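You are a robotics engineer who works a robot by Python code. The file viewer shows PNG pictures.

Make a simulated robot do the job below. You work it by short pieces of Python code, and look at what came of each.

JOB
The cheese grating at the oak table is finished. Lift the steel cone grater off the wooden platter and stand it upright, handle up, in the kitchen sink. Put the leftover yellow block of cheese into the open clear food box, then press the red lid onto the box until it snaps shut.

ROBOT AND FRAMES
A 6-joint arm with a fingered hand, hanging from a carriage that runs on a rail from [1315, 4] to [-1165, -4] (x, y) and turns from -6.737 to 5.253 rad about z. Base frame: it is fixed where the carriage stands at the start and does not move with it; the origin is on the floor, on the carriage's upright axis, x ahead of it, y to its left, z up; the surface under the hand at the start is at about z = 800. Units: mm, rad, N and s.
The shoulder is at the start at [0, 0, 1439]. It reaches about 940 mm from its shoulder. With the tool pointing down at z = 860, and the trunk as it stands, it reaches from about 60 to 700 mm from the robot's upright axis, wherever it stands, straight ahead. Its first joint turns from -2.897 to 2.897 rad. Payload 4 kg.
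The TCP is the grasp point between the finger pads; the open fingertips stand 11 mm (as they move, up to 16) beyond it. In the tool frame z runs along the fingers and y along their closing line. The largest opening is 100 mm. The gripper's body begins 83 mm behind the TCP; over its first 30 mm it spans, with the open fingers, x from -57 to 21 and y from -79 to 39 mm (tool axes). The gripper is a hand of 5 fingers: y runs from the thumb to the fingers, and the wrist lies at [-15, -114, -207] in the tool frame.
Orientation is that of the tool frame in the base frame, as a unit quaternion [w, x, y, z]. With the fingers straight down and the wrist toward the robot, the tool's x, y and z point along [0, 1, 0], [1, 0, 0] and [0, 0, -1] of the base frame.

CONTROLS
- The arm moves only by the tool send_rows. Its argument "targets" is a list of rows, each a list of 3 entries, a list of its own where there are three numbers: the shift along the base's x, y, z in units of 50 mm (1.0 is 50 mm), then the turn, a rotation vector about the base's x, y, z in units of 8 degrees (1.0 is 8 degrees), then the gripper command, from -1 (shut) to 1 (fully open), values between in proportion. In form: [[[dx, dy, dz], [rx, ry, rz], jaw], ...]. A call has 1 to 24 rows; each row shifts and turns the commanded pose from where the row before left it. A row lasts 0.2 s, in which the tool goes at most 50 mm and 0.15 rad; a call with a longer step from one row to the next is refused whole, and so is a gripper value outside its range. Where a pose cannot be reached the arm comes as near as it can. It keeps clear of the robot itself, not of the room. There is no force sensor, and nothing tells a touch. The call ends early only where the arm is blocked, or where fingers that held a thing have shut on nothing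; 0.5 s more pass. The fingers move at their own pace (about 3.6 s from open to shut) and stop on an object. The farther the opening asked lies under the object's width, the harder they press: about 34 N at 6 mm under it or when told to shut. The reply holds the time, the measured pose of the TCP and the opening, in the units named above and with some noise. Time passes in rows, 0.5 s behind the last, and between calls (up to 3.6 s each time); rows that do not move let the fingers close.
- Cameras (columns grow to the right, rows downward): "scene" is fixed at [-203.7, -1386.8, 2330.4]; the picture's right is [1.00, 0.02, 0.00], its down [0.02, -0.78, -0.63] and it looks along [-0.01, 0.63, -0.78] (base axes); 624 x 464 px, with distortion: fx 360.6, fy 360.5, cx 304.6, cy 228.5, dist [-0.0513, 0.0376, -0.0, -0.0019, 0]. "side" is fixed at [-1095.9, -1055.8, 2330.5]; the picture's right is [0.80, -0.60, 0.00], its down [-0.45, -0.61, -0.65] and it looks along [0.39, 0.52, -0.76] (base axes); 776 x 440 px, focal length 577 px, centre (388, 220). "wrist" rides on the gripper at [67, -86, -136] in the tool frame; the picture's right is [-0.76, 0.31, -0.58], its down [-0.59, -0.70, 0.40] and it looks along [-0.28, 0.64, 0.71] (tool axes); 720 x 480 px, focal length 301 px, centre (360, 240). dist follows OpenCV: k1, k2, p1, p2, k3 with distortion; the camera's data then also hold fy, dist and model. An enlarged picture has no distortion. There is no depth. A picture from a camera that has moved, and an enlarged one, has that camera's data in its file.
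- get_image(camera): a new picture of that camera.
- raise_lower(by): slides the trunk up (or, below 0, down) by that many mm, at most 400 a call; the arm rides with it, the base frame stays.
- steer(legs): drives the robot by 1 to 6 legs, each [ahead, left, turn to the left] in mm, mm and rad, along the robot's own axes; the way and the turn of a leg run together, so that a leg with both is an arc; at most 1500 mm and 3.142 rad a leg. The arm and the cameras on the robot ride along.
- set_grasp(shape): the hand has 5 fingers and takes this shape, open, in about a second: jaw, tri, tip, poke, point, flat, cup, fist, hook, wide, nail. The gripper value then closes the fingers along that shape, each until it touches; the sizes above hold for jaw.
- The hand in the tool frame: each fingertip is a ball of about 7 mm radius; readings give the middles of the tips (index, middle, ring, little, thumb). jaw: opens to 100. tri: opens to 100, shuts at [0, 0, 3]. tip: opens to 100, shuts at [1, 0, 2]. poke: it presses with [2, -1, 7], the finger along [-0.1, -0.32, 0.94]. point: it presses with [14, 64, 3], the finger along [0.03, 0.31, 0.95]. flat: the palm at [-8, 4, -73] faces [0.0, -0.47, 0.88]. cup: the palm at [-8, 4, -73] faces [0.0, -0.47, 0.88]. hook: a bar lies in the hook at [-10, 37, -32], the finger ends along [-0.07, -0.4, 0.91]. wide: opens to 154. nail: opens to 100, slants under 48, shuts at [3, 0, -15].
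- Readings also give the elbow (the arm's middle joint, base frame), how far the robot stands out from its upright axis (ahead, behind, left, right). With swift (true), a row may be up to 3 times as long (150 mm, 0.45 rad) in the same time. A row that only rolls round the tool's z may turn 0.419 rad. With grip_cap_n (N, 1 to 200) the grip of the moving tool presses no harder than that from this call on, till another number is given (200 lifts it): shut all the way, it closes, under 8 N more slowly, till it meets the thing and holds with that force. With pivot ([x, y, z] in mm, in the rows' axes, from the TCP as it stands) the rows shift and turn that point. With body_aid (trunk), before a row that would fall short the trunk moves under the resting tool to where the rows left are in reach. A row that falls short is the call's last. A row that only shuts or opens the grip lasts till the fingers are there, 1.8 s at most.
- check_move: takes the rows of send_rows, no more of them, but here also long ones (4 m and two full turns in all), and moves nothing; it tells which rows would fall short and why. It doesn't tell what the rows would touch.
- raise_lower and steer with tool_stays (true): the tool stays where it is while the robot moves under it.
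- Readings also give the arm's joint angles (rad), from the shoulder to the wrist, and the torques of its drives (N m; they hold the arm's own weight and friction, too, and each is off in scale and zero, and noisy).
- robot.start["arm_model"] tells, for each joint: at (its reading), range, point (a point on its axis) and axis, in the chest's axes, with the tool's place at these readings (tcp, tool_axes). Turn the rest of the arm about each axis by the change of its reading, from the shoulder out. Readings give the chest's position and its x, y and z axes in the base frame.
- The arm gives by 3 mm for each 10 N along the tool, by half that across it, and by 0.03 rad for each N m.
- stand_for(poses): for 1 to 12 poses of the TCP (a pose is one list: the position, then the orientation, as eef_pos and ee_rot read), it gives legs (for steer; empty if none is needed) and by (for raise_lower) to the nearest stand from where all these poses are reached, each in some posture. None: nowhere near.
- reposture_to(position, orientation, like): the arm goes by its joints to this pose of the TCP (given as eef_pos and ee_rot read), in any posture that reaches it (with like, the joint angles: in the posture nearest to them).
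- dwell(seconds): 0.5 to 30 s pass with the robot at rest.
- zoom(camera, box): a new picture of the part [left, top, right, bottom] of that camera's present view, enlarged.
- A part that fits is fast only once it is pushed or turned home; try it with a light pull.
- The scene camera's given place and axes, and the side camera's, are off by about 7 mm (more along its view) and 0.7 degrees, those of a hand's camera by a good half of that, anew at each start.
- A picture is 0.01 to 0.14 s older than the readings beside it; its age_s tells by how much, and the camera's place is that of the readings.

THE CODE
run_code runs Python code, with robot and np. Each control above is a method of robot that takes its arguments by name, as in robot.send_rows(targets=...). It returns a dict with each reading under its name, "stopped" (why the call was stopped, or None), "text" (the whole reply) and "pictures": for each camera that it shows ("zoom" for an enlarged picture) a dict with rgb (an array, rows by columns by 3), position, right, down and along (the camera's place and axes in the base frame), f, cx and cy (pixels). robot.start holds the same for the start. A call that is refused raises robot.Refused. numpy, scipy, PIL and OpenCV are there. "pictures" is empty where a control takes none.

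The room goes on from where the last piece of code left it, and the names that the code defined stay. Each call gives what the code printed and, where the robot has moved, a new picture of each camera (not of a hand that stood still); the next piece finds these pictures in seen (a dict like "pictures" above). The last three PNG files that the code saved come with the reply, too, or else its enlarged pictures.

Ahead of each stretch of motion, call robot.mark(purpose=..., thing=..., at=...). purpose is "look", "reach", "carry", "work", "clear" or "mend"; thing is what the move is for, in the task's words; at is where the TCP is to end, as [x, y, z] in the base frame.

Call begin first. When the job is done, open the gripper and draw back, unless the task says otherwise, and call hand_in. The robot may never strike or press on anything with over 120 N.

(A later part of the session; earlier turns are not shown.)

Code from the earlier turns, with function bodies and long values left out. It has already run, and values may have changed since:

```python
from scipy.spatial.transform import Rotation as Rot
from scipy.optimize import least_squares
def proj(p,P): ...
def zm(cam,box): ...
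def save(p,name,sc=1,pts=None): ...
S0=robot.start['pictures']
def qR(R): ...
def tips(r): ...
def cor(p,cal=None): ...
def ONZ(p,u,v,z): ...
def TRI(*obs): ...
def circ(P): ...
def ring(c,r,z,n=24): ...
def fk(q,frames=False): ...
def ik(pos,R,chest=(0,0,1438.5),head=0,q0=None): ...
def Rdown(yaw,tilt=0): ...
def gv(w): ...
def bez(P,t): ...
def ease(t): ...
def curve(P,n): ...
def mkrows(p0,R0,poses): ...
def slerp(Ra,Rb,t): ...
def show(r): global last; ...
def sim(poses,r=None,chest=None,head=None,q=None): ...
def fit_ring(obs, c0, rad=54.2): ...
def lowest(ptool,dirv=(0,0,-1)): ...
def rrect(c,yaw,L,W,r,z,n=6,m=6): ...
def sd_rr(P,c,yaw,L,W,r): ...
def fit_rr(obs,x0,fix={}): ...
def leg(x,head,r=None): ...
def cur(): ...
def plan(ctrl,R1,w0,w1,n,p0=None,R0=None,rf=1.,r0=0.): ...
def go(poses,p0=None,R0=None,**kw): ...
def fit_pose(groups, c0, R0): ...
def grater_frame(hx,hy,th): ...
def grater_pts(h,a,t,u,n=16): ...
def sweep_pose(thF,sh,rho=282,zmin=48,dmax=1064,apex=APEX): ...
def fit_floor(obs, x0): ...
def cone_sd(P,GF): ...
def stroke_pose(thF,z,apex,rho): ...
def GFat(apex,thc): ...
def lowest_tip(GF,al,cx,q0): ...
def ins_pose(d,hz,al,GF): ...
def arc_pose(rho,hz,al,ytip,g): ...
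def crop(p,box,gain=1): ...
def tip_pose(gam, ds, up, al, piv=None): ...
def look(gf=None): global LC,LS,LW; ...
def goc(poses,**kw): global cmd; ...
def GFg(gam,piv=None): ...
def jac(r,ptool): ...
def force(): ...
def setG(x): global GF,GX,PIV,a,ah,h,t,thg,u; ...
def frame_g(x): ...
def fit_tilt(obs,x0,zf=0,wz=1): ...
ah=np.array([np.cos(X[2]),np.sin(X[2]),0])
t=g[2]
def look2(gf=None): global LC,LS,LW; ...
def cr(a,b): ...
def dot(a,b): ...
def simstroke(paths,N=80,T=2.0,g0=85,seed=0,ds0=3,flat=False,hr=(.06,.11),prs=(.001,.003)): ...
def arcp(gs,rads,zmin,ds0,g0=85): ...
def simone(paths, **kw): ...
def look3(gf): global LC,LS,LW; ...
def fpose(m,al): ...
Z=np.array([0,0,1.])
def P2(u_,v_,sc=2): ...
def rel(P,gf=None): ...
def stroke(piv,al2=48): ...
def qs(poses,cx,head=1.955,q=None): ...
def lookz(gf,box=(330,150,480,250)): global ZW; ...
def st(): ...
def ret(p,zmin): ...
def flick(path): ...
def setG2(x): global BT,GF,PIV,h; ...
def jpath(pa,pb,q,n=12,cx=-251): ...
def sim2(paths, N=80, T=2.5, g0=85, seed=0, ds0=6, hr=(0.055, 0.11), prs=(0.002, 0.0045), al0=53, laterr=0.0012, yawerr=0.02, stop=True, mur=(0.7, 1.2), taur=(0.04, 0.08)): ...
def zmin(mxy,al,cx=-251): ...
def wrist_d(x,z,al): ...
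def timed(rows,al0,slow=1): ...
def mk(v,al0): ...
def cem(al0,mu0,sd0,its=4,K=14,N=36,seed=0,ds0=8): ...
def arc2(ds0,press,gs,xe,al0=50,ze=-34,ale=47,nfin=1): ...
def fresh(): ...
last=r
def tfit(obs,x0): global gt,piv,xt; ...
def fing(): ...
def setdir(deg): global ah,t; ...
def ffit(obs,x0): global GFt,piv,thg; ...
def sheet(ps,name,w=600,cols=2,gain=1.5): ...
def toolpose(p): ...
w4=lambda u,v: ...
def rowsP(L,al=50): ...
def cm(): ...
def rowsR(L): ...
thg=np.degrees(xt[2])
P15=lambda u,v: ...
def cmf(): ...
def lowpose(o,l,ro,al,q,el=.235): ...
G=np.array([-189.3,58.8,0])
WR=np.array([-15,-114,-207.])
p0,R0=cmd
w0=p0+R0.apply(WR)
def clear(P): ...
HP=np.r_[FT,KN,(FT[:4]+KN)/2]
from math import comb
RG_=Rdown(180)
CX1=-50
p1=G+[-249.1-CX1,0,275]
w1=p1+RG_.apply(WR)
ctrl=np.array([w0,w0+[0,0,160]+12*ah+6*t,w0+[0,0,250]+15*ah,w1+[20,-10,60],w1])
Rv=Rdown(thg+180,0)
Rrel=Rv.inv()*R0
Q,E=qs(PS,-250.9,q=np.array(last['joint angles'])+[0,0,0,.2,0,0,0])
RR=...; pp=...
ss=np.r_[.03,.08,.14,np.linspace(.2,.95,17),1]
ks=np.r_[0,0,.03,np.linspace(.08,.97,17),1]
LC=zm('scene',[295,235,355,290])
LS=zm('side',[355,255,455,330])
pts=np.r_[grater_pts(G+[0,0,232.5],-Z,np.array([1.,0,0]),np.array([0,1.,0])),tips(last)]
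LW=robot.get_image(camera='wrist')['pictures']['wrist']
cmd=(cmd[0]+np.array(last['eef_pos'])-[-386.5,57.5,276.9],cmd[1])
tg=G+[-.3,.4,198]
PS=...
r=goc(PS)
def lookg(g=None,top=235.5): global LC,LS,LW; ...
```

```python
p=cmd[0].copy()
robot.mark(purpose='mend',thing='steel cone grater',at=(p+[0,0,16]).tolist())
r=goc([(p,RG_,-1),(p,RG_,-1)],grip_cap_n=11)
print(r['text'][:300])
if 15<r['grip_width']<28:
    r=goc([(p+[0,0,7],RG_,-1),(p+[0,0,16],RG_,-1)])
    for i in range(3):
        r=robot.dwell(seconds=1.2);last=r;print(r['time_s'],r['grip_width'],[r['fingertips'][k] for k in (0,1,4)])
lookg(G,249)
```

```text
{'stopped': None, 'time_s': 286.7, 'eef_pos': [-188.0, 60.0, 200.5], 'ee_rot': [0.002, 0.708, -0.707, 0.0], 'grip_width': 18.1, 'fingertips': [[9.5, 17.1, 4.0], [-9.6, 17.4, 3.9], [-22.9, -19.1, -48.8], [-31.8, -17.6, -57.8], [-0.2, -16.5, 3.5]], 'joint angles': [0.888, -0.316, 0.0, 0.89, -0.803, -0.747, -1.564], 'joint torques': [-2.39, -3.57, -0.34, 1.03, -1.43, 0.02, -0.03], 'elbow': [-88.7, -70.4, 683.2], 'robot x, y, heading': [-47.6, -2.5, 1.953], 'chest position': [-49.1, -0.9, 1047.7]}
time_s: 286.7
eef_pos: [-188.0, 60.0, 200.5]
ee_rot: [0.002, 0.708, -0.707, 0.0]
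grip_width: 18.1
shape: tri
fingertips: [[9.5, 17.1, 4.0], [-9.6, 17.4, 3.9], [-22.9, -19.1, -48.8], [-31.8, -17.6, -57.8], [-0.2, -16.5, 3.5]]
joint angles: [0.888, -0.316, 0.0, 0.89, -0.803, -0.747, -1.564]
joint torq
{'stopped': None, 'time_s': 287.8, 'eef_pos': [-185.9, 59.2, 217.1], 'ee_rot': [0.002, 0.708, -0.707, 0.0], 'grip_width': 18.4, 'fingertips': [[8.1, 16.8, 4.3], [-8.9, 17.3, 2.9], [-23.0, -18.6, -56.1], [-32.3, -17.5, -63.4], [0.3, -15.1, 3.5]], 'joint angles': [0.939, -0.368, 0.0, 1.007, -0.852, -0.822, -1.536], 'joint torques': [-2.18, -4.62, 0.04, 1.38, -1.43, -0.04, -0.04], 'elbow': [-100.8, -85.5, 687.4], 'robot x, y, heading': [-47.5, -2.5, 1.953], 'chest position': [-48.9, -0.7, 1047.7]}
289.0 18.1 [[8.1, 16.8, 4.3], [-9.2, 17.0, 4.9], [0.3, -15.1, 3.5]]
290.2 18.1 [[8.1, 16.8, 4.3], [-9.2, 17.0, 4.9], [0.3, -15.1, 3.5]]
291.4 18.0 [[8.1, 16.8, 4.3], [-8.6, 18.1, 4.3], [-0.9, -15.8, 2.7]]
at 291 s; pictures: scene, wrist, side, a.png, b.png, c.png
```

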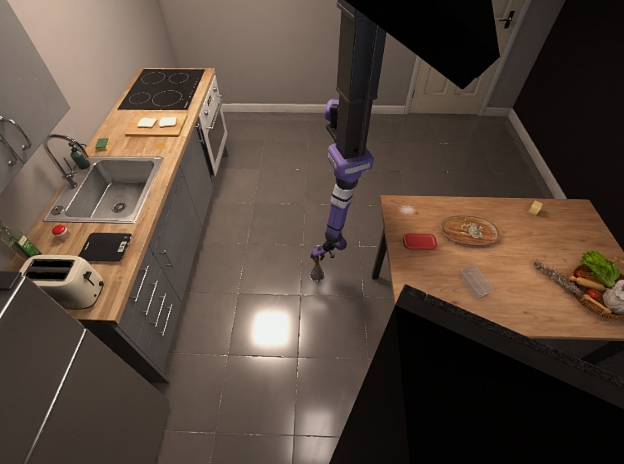

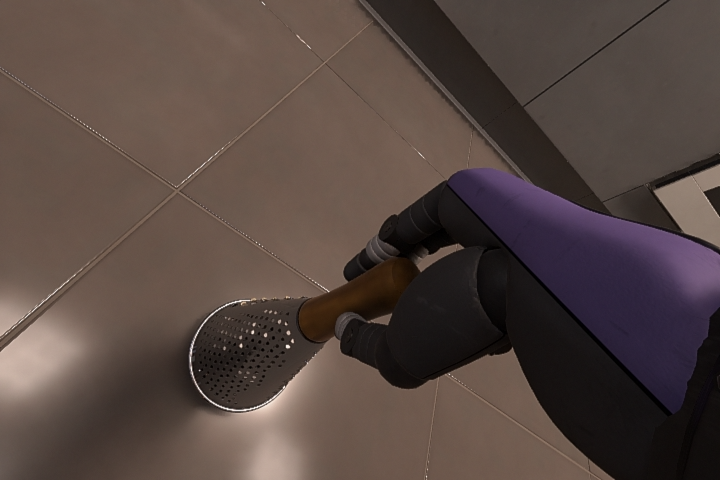

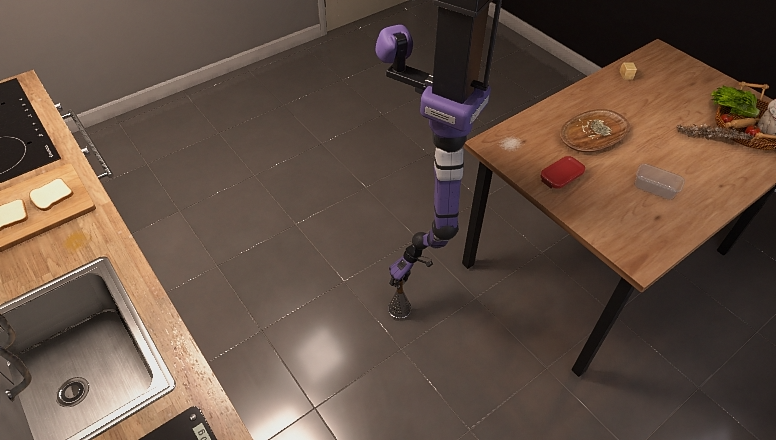

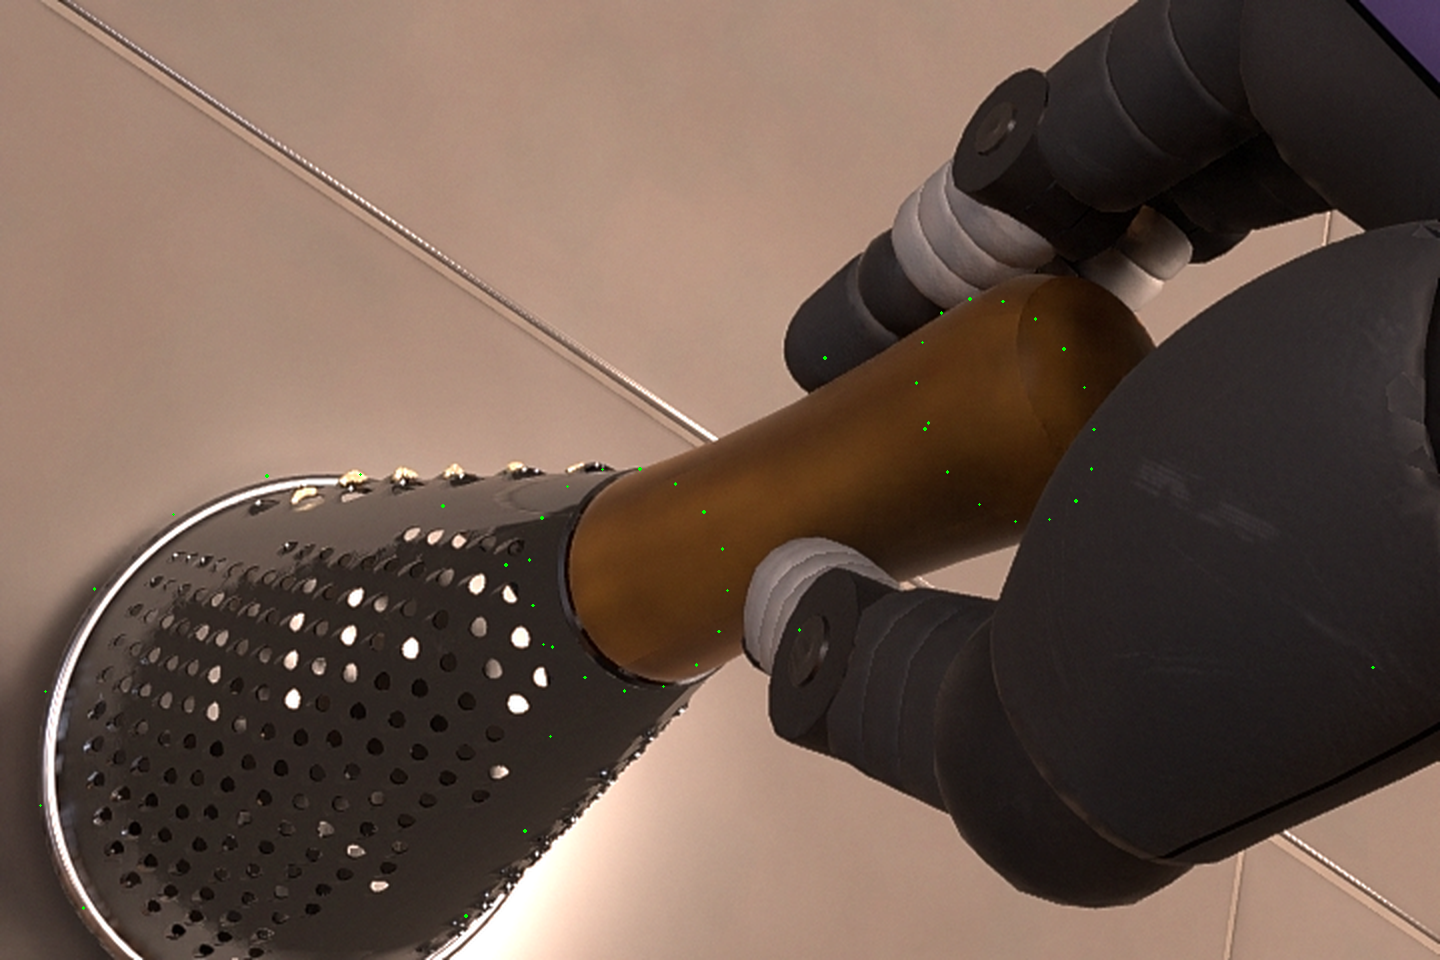

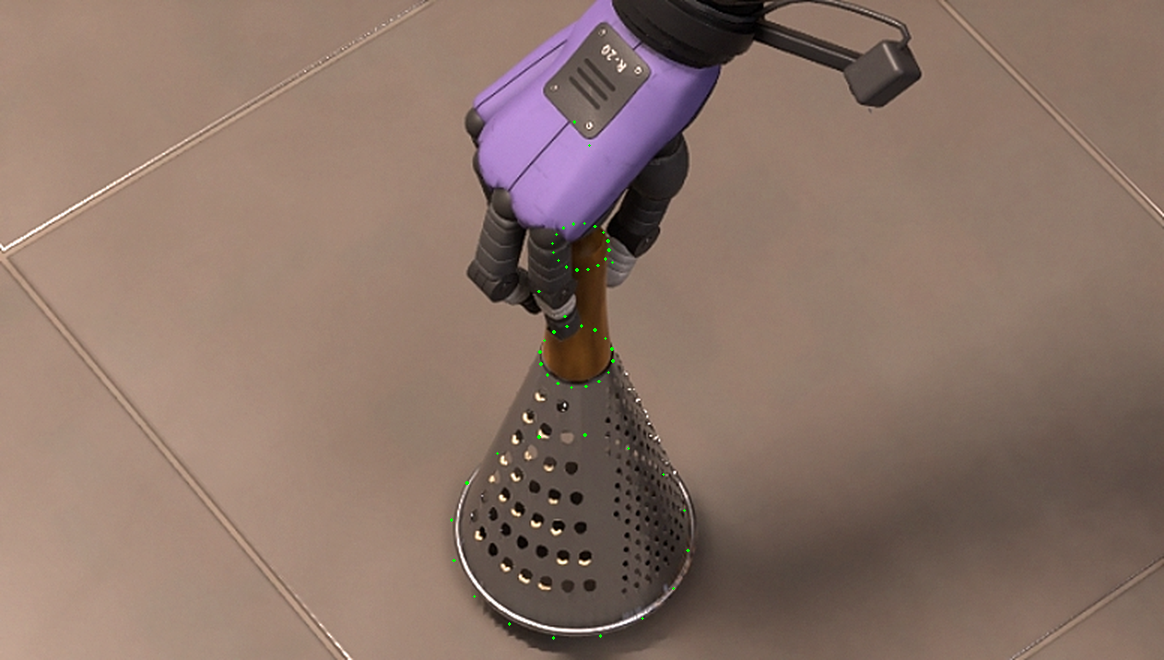

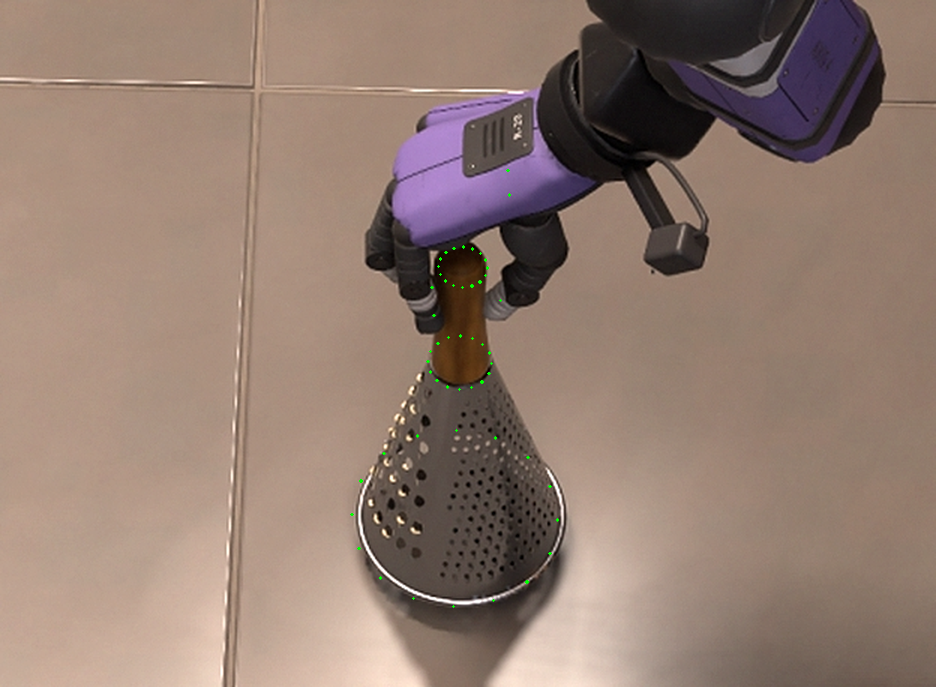

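```python
SP=np.array([-1300,140,0.]);CX2=-625
relv=SP[:2]-[CX2-1.5,-2.5];psi=np.degrees(np.arctan2(relv[1],relv[0])-np.arcsin(15/np.linalg.norm(relv)));RS=Rdown(psi)
p1=np.r_[np.array(last['chest position'][:2])+relv,765];p0,R0=cmd
ctrl=np.array([p0,p0+[-20,5,260],p1+[260,-55,-130],p1]);n=22
uu=np.linspace(0,1,400);Bz=sum(comb(3,i)*(uu**i*(1-uu)**(3-i))[:,None]*ctrl[i] for i in range(4));sl=np.r_[0,np.cumsum(np.linalg.norm(np.diff(Bz,axis=0),axis=1))]
v=np.minimum(1,np.minimum(np.arange(1,n+1),np.arange(n,0,-1))/3.5);s_=np.cumsum(v)/v.sum()
PS=[(np.array([np.interp(k*sl[-1],sl,Bz[:,j]) for j in range(3)]),slerp(R0,RS,min(1,k*2.2)),-1) for k in s_]
Q,E=qs(PS,last['chest position'][0],head=1.953);print(psi,sl[-1],sl[-1]/v.sum());print(Q.round(2)[::2],E.max())
ck=robot.check_move(targets=mkrows(*cmd,PS));print(ck['text'][:100])
if E.max()<.5 and 'every row is in reach' in ck['text'] and np.abs(Q[:,4]).max()<1.3:
    robot.mark(purpose='carry',thing='steel cone grater',at=[-1300,140,944])
    r=goc(PS)
    if not r['stopped'] and r['grip_width']>15:
        r=robot.raise_lower(by=400);show(r)
    lookg()
```

```text
166.80493810962525 807.4909373562499 41.56203354039521
[[ 0.89 -0.39  0.    1.07 -0.87 -0.81 -1.45]
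 [ 0.89 -0.52  0.    1.39 -1.05 -0.9  -1.2 ]
 [ 0.4  -0.61  0.    1.76 -1.02 -0.79 -0.61]
 [-0.21 -0.61  0.    2.04 -0.71 -0.82 -0.16]
 [-0.57 -0.51  0.    2.2  -0.49 -1.03  0.09]
 [-0.68 -0.31  0.    2.25 -0.58 -1.26  0.33]
 [-0.65  0.04  0.    2.17 -1.47 -1.39  1.22]
 [-0.73  0.25  0.    2.01 -1.47 -1.44  1.29]
 [-0.78  0.49  0.    1.77 -1.47 -1.47  1.33]
 [-0.81  0.76  0.    1.47 -1.47 -1.48  1.35]
 [-0.83  0.87  0.    1.31 -1.19 -1.49  1.08]] 31.8
would fall short: row 13, 14, 15, 16, 17, 18, 19, 21 (row 13: joint 4 at its end (1 is at the should
at 291 s; pictures: scene, wrist, side
```

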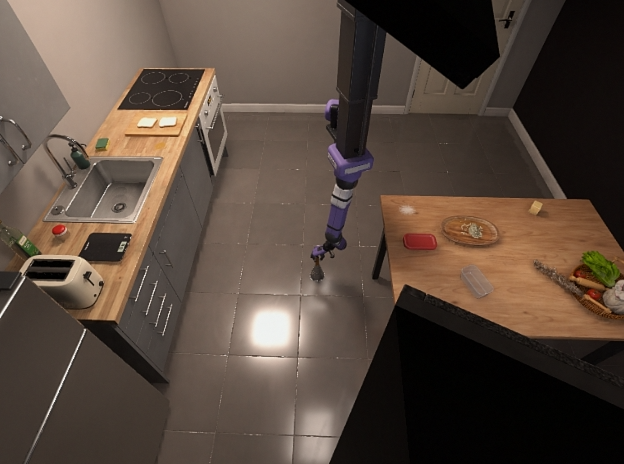

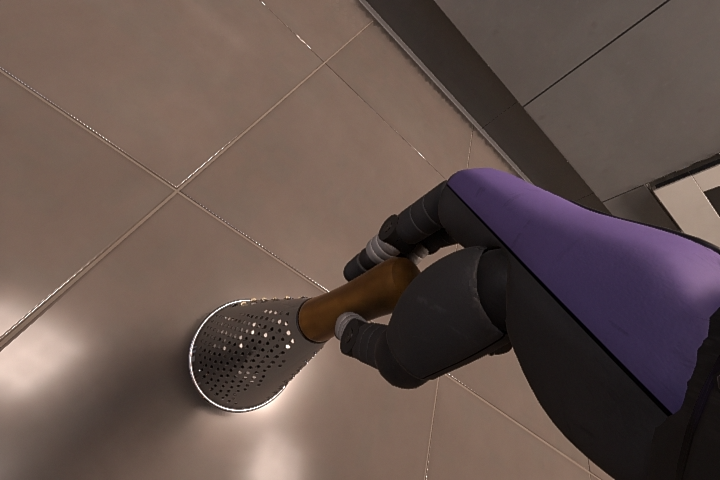

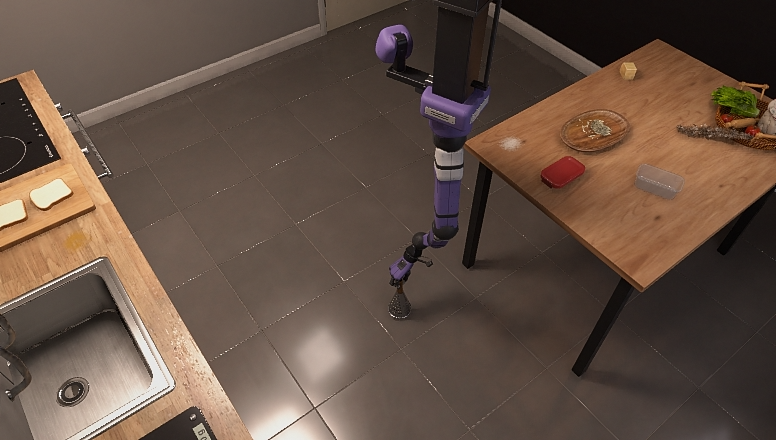

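```python
def bpath(ctrl,n,ramp=3.5):
    ctrl=np.array(ctrl,float);m=len(ctrl)-1;uu=np.linspace(0,1,400)
    Bz=sum(comb(m,i)*(uu**i*(1-uu)**(m-i))[:,None]*ctrl[i] for i in range(m+1));sl=np.r_[0,np.cumsum(np.linalg.norm(np.diff(Bz,axis=0),axis=1))]
    v=np.minimum(1,np.minimum(np.arange(1,n+1),np.arange(n,0,-1))/ramp);s_=np.cumsum(v)/v.sum()
    return [np.array([np.interp(k*sl[-1],sl,Bz[:,j]) for j in range(3)]) for k in s_],s_,sl[-1]/v.sum()
def natyaw(p,ch):
    d=np.array(p[:2])-ch[:2];return np.degrees(np.arctan2(d[1],d[0])-np.arcsin(15/np.linalg.norm(d)))
CX2=-700;ch=np.array(last['chest position']);relv=SP[:2]-[CX2-1.5,-2.5]
p1=np.r_[ch[:2]+relv,620];p0,R0=cmd
X,s_,st_=bpath([p0,p0+[-30,-3,200],p1+[220,-52,-90],p1],19)
PS=[(x,Rdown(180+(natyaw(x,ch)-180)*min(1,k*2.2)),-1) for x,k in zip(X,s_)]
Q,E=qs(PS,ch[0],head=1.953);print(st_);print(Q.round(2)[::2],E.max())
ck=robot.check_move(targets=mkrows(*cmd,PS));print(ck['text'][:100])
if E.max()<.5 and 'every row is in reach' in ck['text'] and np.abs(Q[:,4]).max()<1.3 and abs(Q[-1,4])<.3:
    robot.mark(purpose='carry',thing='steel cone grater',at=[-1300,140,944])
    r=goc(PS)
    if not r['stopped'] and r['grip_width']>15:
        r=robot.raise_lower(by=400);r=robot.raise_lower(by=150);show(r)
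    lookg()
```

```text
39.37361547655297
[[ 0.89 -0.39  0.    1.07 -0.87 -0.8  -1.45]
 [ 0.81 -0.53  0.    1.38 -0.98 -0.81 -1.14]
 [-0.08 -0.61  0.    1.75 -0.62 -0.61 -0.42]
 [-0.66 -0.58  0.    1.96 -0.21 -0.73 -0.07]
 [-0.88 -0.46  0.    2.05 -0.   -0.95  0.  ]
 [-0.9  -0.28  0.    2.06 -0.   -1.14  0.  ]
 [-0.91 -0.07  0.    1.99 -0.   -1.27  0.  ]
 [-0.92  0.14  0.    1.86 -0.   -1.35  0.  ]
 [-0.93  0.33  0.    1.68 -0.   -1.36  0.  ]
 [-0.93  0.42  0.    1.58 -0.   -1.35  0.  ]] 0.0
every row is in reach
fingertips at the last pose, as now bent (base frame): [[-663.0, 138.0, 618.0]
{'stopped': None, 'time_s': 296.3, 'eef_pos': [-643.5, 141.4, 623.1], 'ee_rot': [0.0, -0.61, 0.792, -0.001], 'grip_width': 18.1, 'fingertips': [[8.0, 16.1, 4.3], [-9.1, 17.2, 4.2], [-23.0, -18.6, -56.1], [-32.3, -17.5, -63.4], [0.5, -15.6, 2.5]], 'joint angles': [-0.925, 0.417, 0.0, 1.597, -0.021, -1.37, 0.019], 'joint torques': [-2.22, 16.54, -0.37, 7.49, -0.07, 0.92, 0.0], 'elbow': [-228.6, 47.3, 722.7], 'robot x, y, heading': [-47.6, -2.5, 1.953], 'chest position': [-48.8, -0.8, 1047.7]}
{'stopped': None, 'time_s': 304.3, 'eef_pos': [-643.1, 141.3, 1172.6], 'ee_rot': [-0.001, -0.61, 0.792, -0.001], 'grip_width': 19.1, 'fingertips': [[8.9, 16.0, 3.1], [-9.7, 17.1, 3.5], [-23.0, -18.6, -56.1], [-32.3, -17.5, -63.4], [0.5, -15.6, 2.5]], 'joint angles': [-0.925, 0.415, 0.0, 1.599, -0.014, -1.368, 0.014], 'joint torques': [-1.88, 16.96, -0.6, 7.31, -0.1, 0.78, -0.06], 'elbow': [-227.3, 45.2, 1275.5], 'robot x, y, heading': [-47.6, -2.5, 1.953], 'chest position': [-48.4, -0.7, 1595.8]}
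at 304 s; pictures: scene, wrist, side, a.png, b.png, c.png
```

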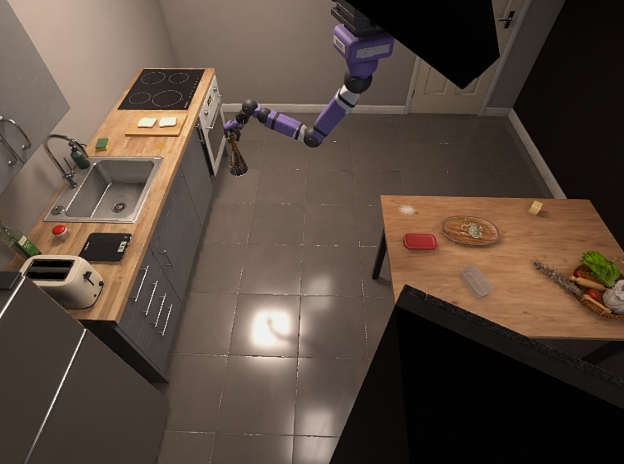

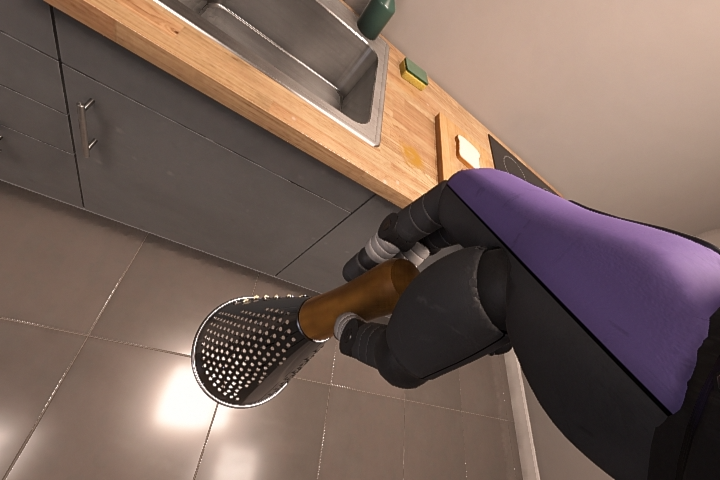

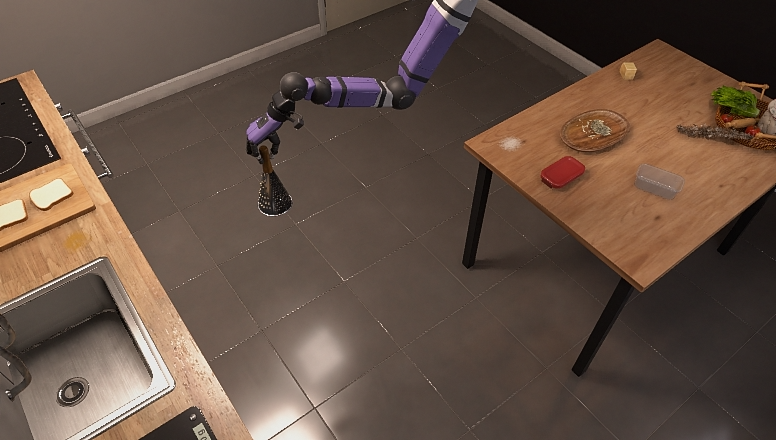

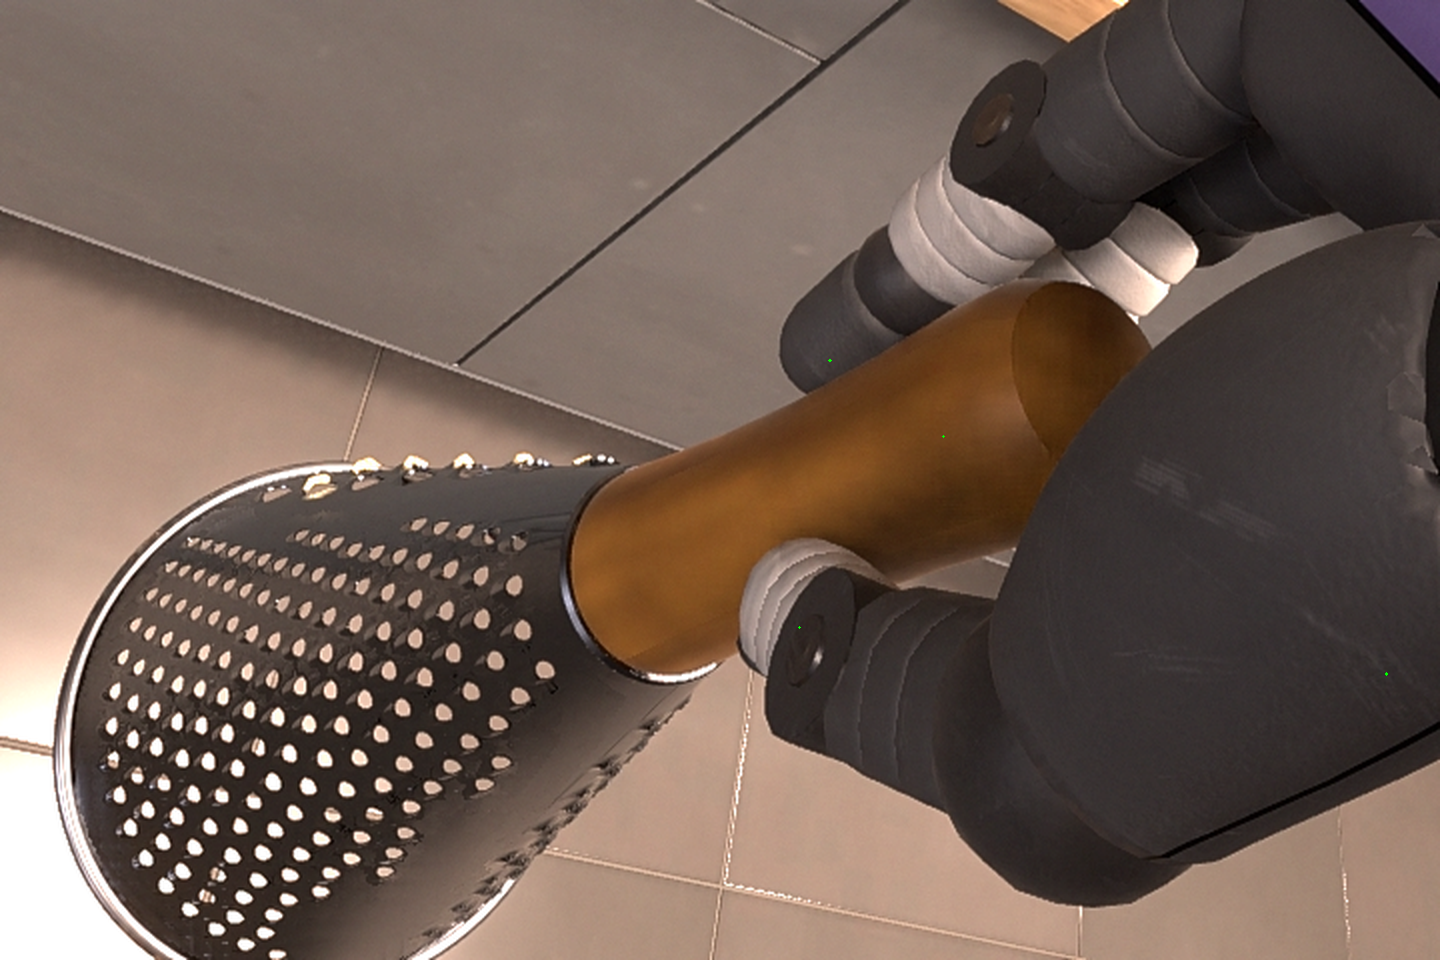

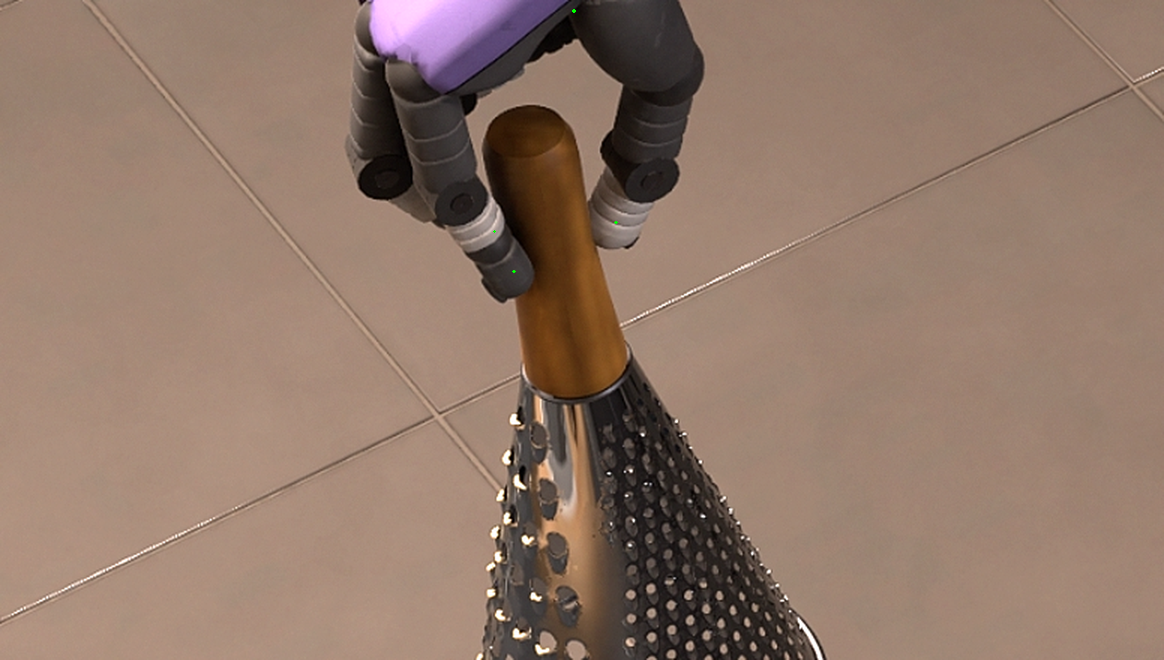

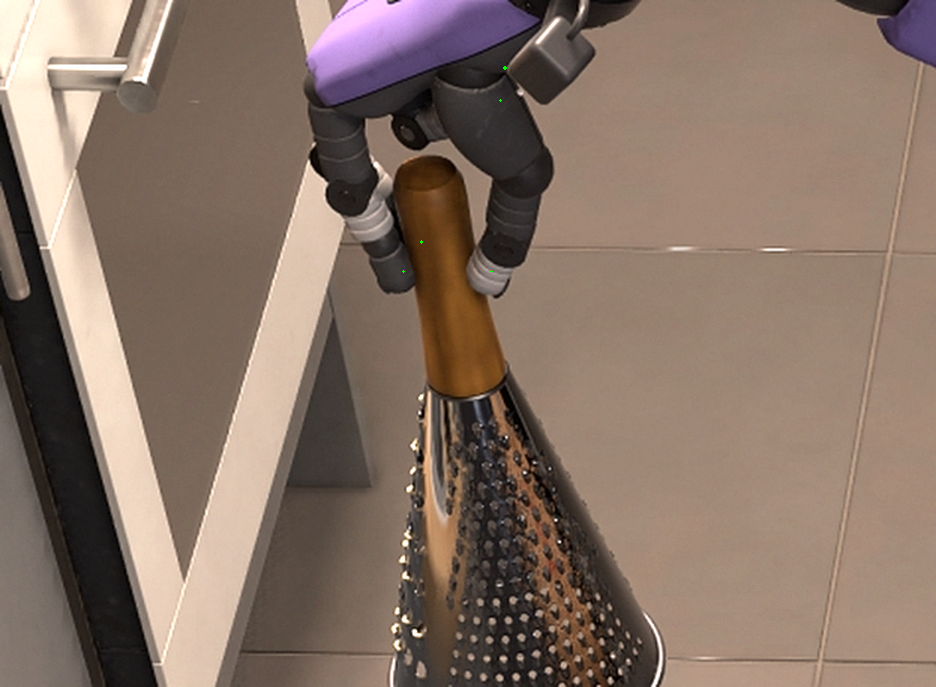

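```python
pb=np.array([-643.5,141.4,623.1])
r=robot.steer(legs=[leg(CX2,last['robot x, y, heading'][2])]);show(r)
cmd=(cmd[0]+np.array(last['eef_pos'])-pb,Rot.from_euler('z',last['robot x, y, heading'][2]-1.953)*cmd[1])
if not r['stopped'] and r['grip_width']>15 and np.linalg.norm(cmd[0][:2]-SP[:2])<40:
    X,s_,st_=bpath([cmd[0],SP+[0,0,1120],SP+[0,0,1050],SP+[0,0,965]],8,2.5)
    PS=[(x,cmd[1],-1) for x in X];print(st_,qs(PS,last['chest position'][0])[1].shape)
    ck=robot.check_move(targets=mkrows(*cmd,PS));print(ck['text'][:60])
    if 'every row' in ck['text']: r=goc(PS)
LW=robot.get_image(camera='wrist')['pictures']['wrist'];LS=zm('side',[0,260,220,400]);LC=zm('scene',[60,130,180,220])
g_=cur()[0];pts=np.r_[grater_pts(g_+[0,0,35],-Z,np.array([1.,0,0]),np.array([0,1.,0])),tips(last)]
save(cor(crop(LW,(0,0,720,480),1.2)),'a.png',2,pts);save(cor(crop(LS,(0,0,776,440),1.3)),'b.png',2,pts);save(cor(crop(LC,(0,0,624,464),1.3)),'c.png',2,pts)
```

```text
{'stopped': None, 'time_s': 307.9, 'eef_pos': [-1291.4, 144.7, 1172.0], 'ee_rot': [0.0, -0.605, 0.796, 0.0], 'grip_width': 19.6, 'fingertips': [[8.9, 16.0, 3.1], [-9.6, 16.9, 2.7], [-23.0, -18.6, -56.1], [-32.3, -17.5, -63.4], [-0.8, -15.4, 2.8]], 'joint angles': [-0.925, 0.415, 0.0, 1.6, -0.014, -1.37, 0.014], 'joint torques': [-2.06, 16.55, -0.42, 7.27, -0.18, 0.98, 0.09], 'elbow': [-876.4, 45.7, 1270.0], 'robot x, y, heading': [-698.5, -0.3, 1.947], 'chest position': [-697.8, -2.4, 1595.3]}
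31.898519727777266 (8,)
every row is in reach
fingertips at the last pose, as now be
{'stopped': None, 'time_s': 310.5, 'eef_pos': [-1293.8, 138.7, 968.6], 'ee_rot': [0.0, -0.606, 0.795, 0.0], 'grip_width': 17.9, 'fingertips': [[8.6, 15.5, 4.0], [-7.9, 16.2, 2.7], [-23.0, -18.6, -56.1], [-32.3, -17.5, -63.4], [0.2, -16.0, 2.7]], 'joint angles': [-0.941, 0.41, 0.0, 0.977, 0.009, -0.742, 0.007], 'joint torques': [-1.64, 16.7, -0.66, 7.63, -0.23, 0.98, -0.01], 'elbow': [-877.2, 45.5, 1272.1], 'robot x, y, heading': [-698.8, -0.3, 1.947], 'chest position': [-698.1, -2.4, 1595.3]}
at 310 s; pictures: scene, wrist, side, a.png, b.png, c.png
```

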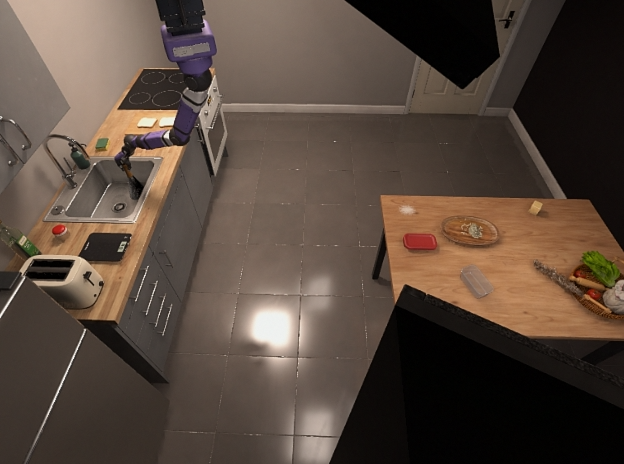

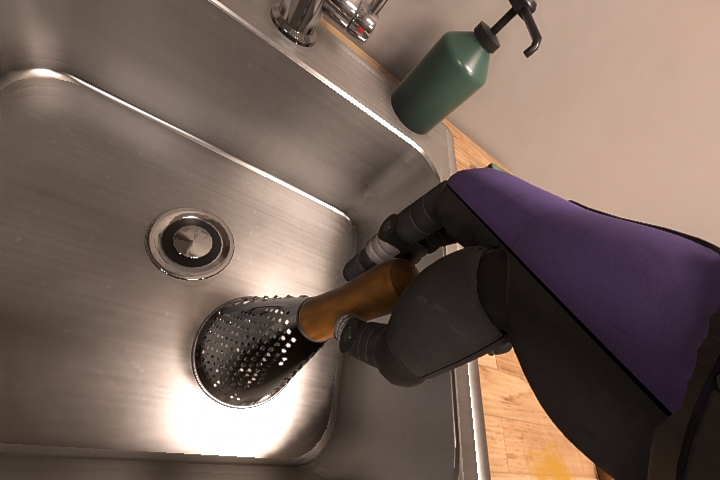

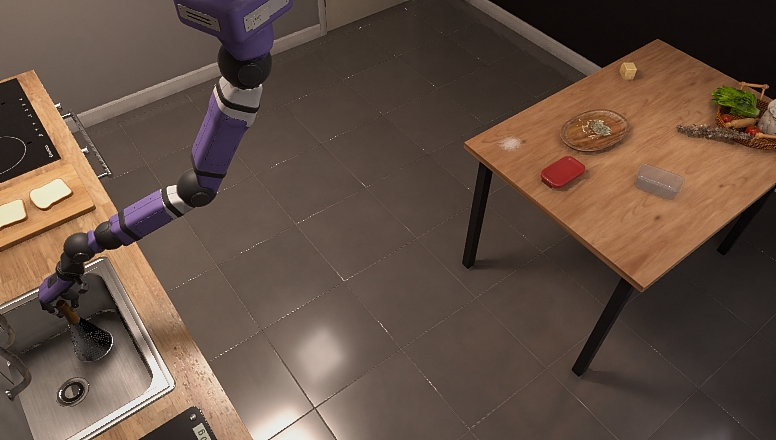

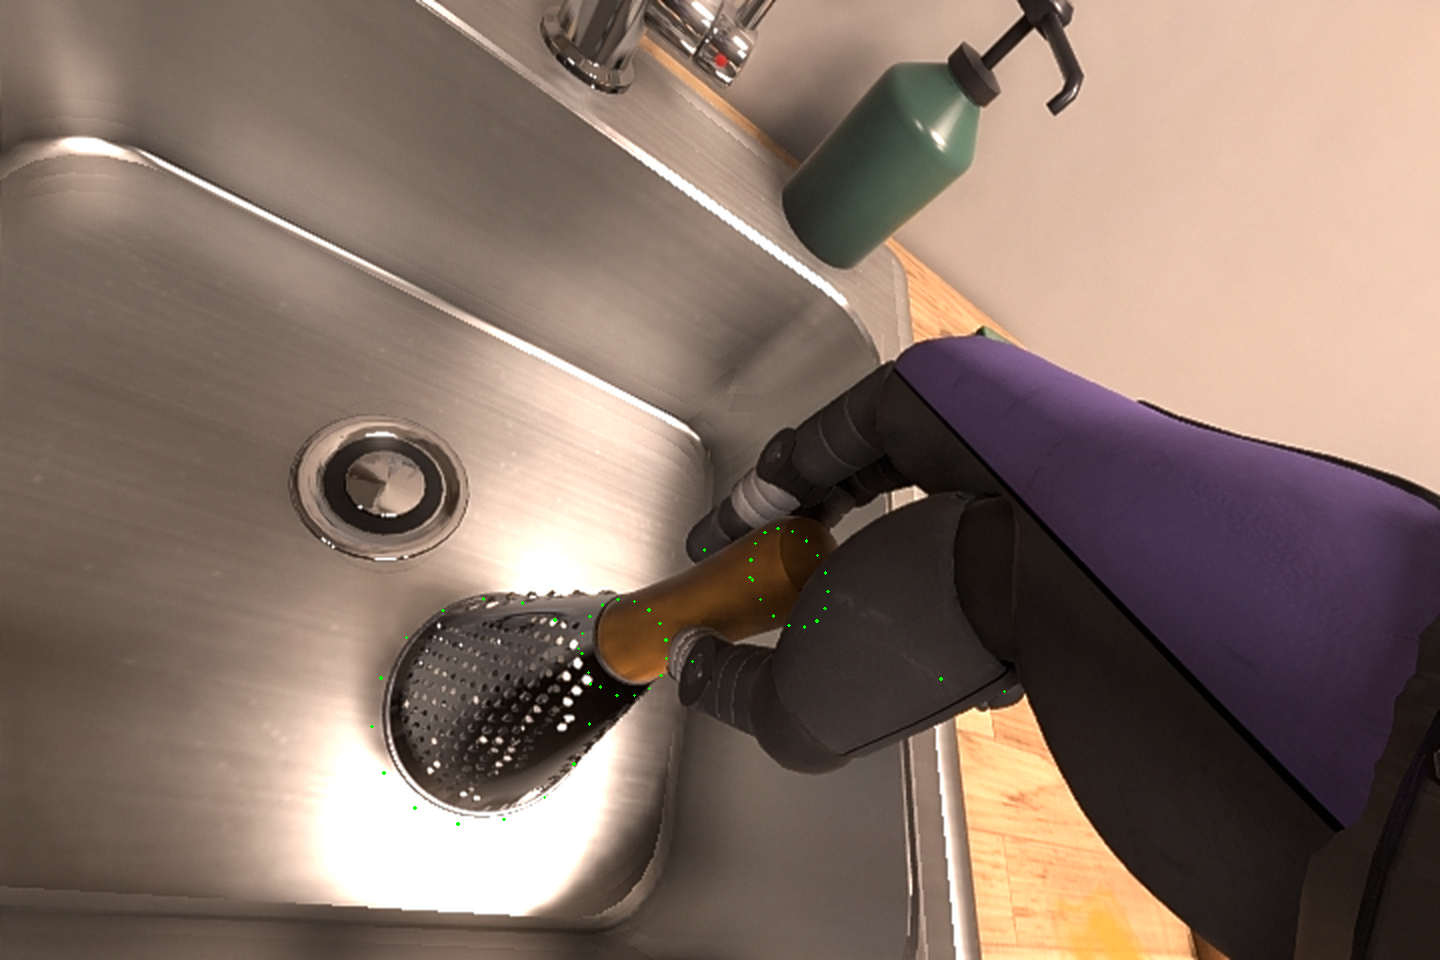

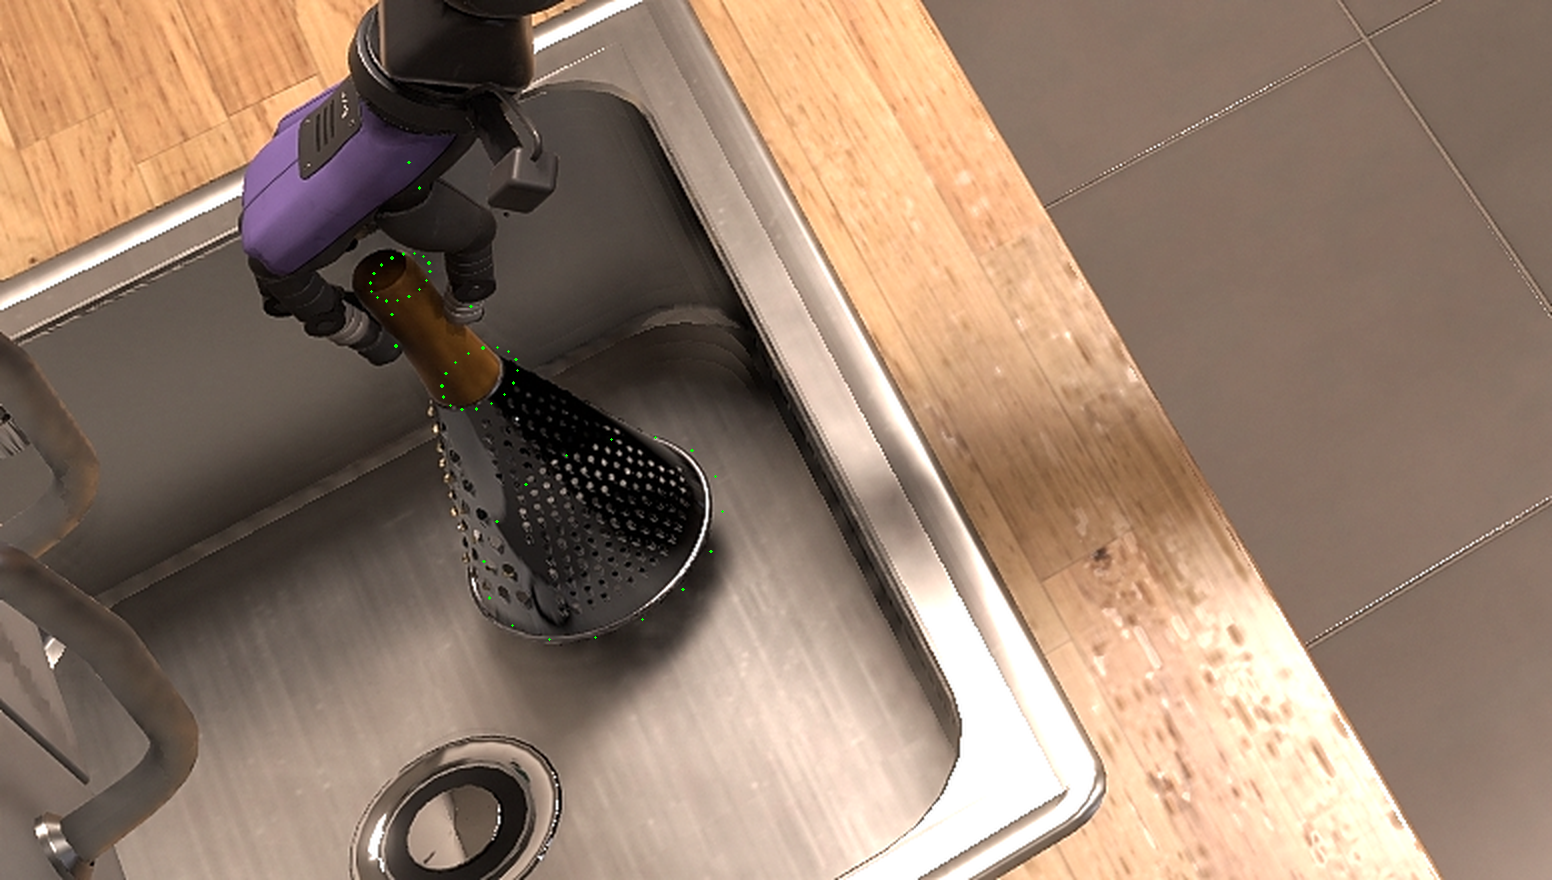

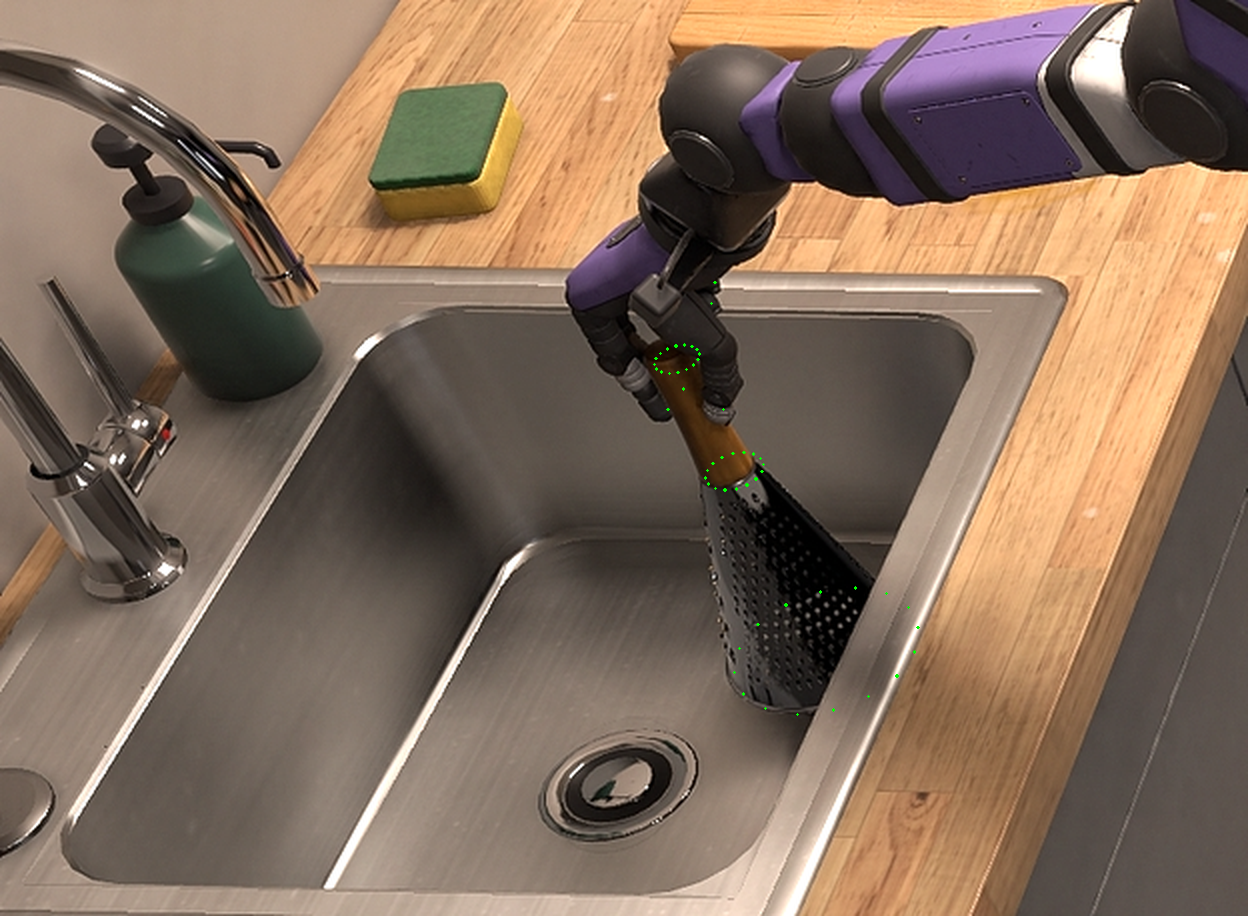

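```python
def fitcirc(obs,x0,rfix=None):
    def f(x):
        out=[]
        for p,u_,v_ in obs:
            P=ONZ(p,u_,v_,x[2]);out.append(np.linalg.norm(P[:2]-x[:2])-x[3])
        if rfix: out.append(5*(x[3]-rfix))
        return out
    s=least_squares(f,x0);return s.x.round(1),np.abs(s.fun).max().round(1)
dw=[(LW,*P2(*q)) for q in [(290,482),(315,435),(375,416),(440,437),(468,488),(442,540),(383,561),(318,538)]]
ds_=[(LS,*P2(*q)) for q in [(351,855),(375,793),(430,748),(490,735),(545,757),(563,805),(540,862)]]
dc=[(LC,*P2(*q)) for q in [(538,803),(565,757),(620,732),(665,731),(699,765),(672,813),(620,838),(570,838)]]
for o in (dw+ds_,dw+dc,ds_+dc,dw+ds_+dc): print(fitcirc(o,[-1398,47,742,50]))
gw=[(LW,*P2(*q)) for q in [(385,715),(400,655),(440,612),(478,596),(400,772),(440,806),(485,815),(530,803)]]
gs=[(LS,*P2(*q)) for q in [(472,590),(495,625),(550,640),(610,628),(665,590),(700,540),(708,495),(690,456)]]
print(fitcirc(gw+gs,[-1295,140,768,54]),fitcirc(gw,[-1295,140,768,54],53.7))
```

```text
(array([-1400.5,    52.1,   740.9,    45.4]), np.float64(1.5))
(array([-1401.7,    51.7,   739.4,    45.6]), np.float64(1.7))
(array([-1402.1,    51.7,   739.7,    46.3]), np.float64(1.7))
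(array([-1401.6,    52. ,   739.6,    45.8]), np.float64(2.0))
(array([-1298.8,   142.7,   769.7,    54.3]), np.float64(1.0)) (array([-1298. ,   142. ,   768.5,    53.7]), np.float64(0.4))
at 310 s; pictures: none, as the robot has not moved
```

```python
p=cmd[0].copy()
r=goc([(p-[0,0,d],cmd[1],-1) for d in (10,20,26,29)])
LW=robot.get_image(camera='wrist')['pictures']['wrist'];LS=zm('side',[45,310,145,370])
save(cor(crop(LS,(0,0,776,440),1.3)),'b.png',2)
```

```text
{'stopped': None, 'time_s': 311.6, 'eef_pos': [-1295.6, 139.8, 940.9], 'ee_rot': [-0.001, -0.606, 0.795, 0.0], 'grip_width': 17.7, 'fingertips': [[8.6, 15.5, 4.0], [-7.9, 16.2, 2.7], [-23.0, -18.6, -56.1], [-32.3, -17.5, -63.4], [0.2, -16.0, 2.7]], 'joint angles': [-0.939, 0.456, 0.0, 0.815, 0.005, -0.627, 0.007], 'joint torques': [-2.26, 14.75, -0.55, 5.62, 0.0, 0.79, 0.05], 'elbow': [-890.6, 48.5, 1279.4], 'robot x, y, heading': [-698.8, -0.3, 1.947], 'chest position': [-698.2, -2.4, 1595.4]}
at 312 s; pictures: scene, wrist, side, b.png
```

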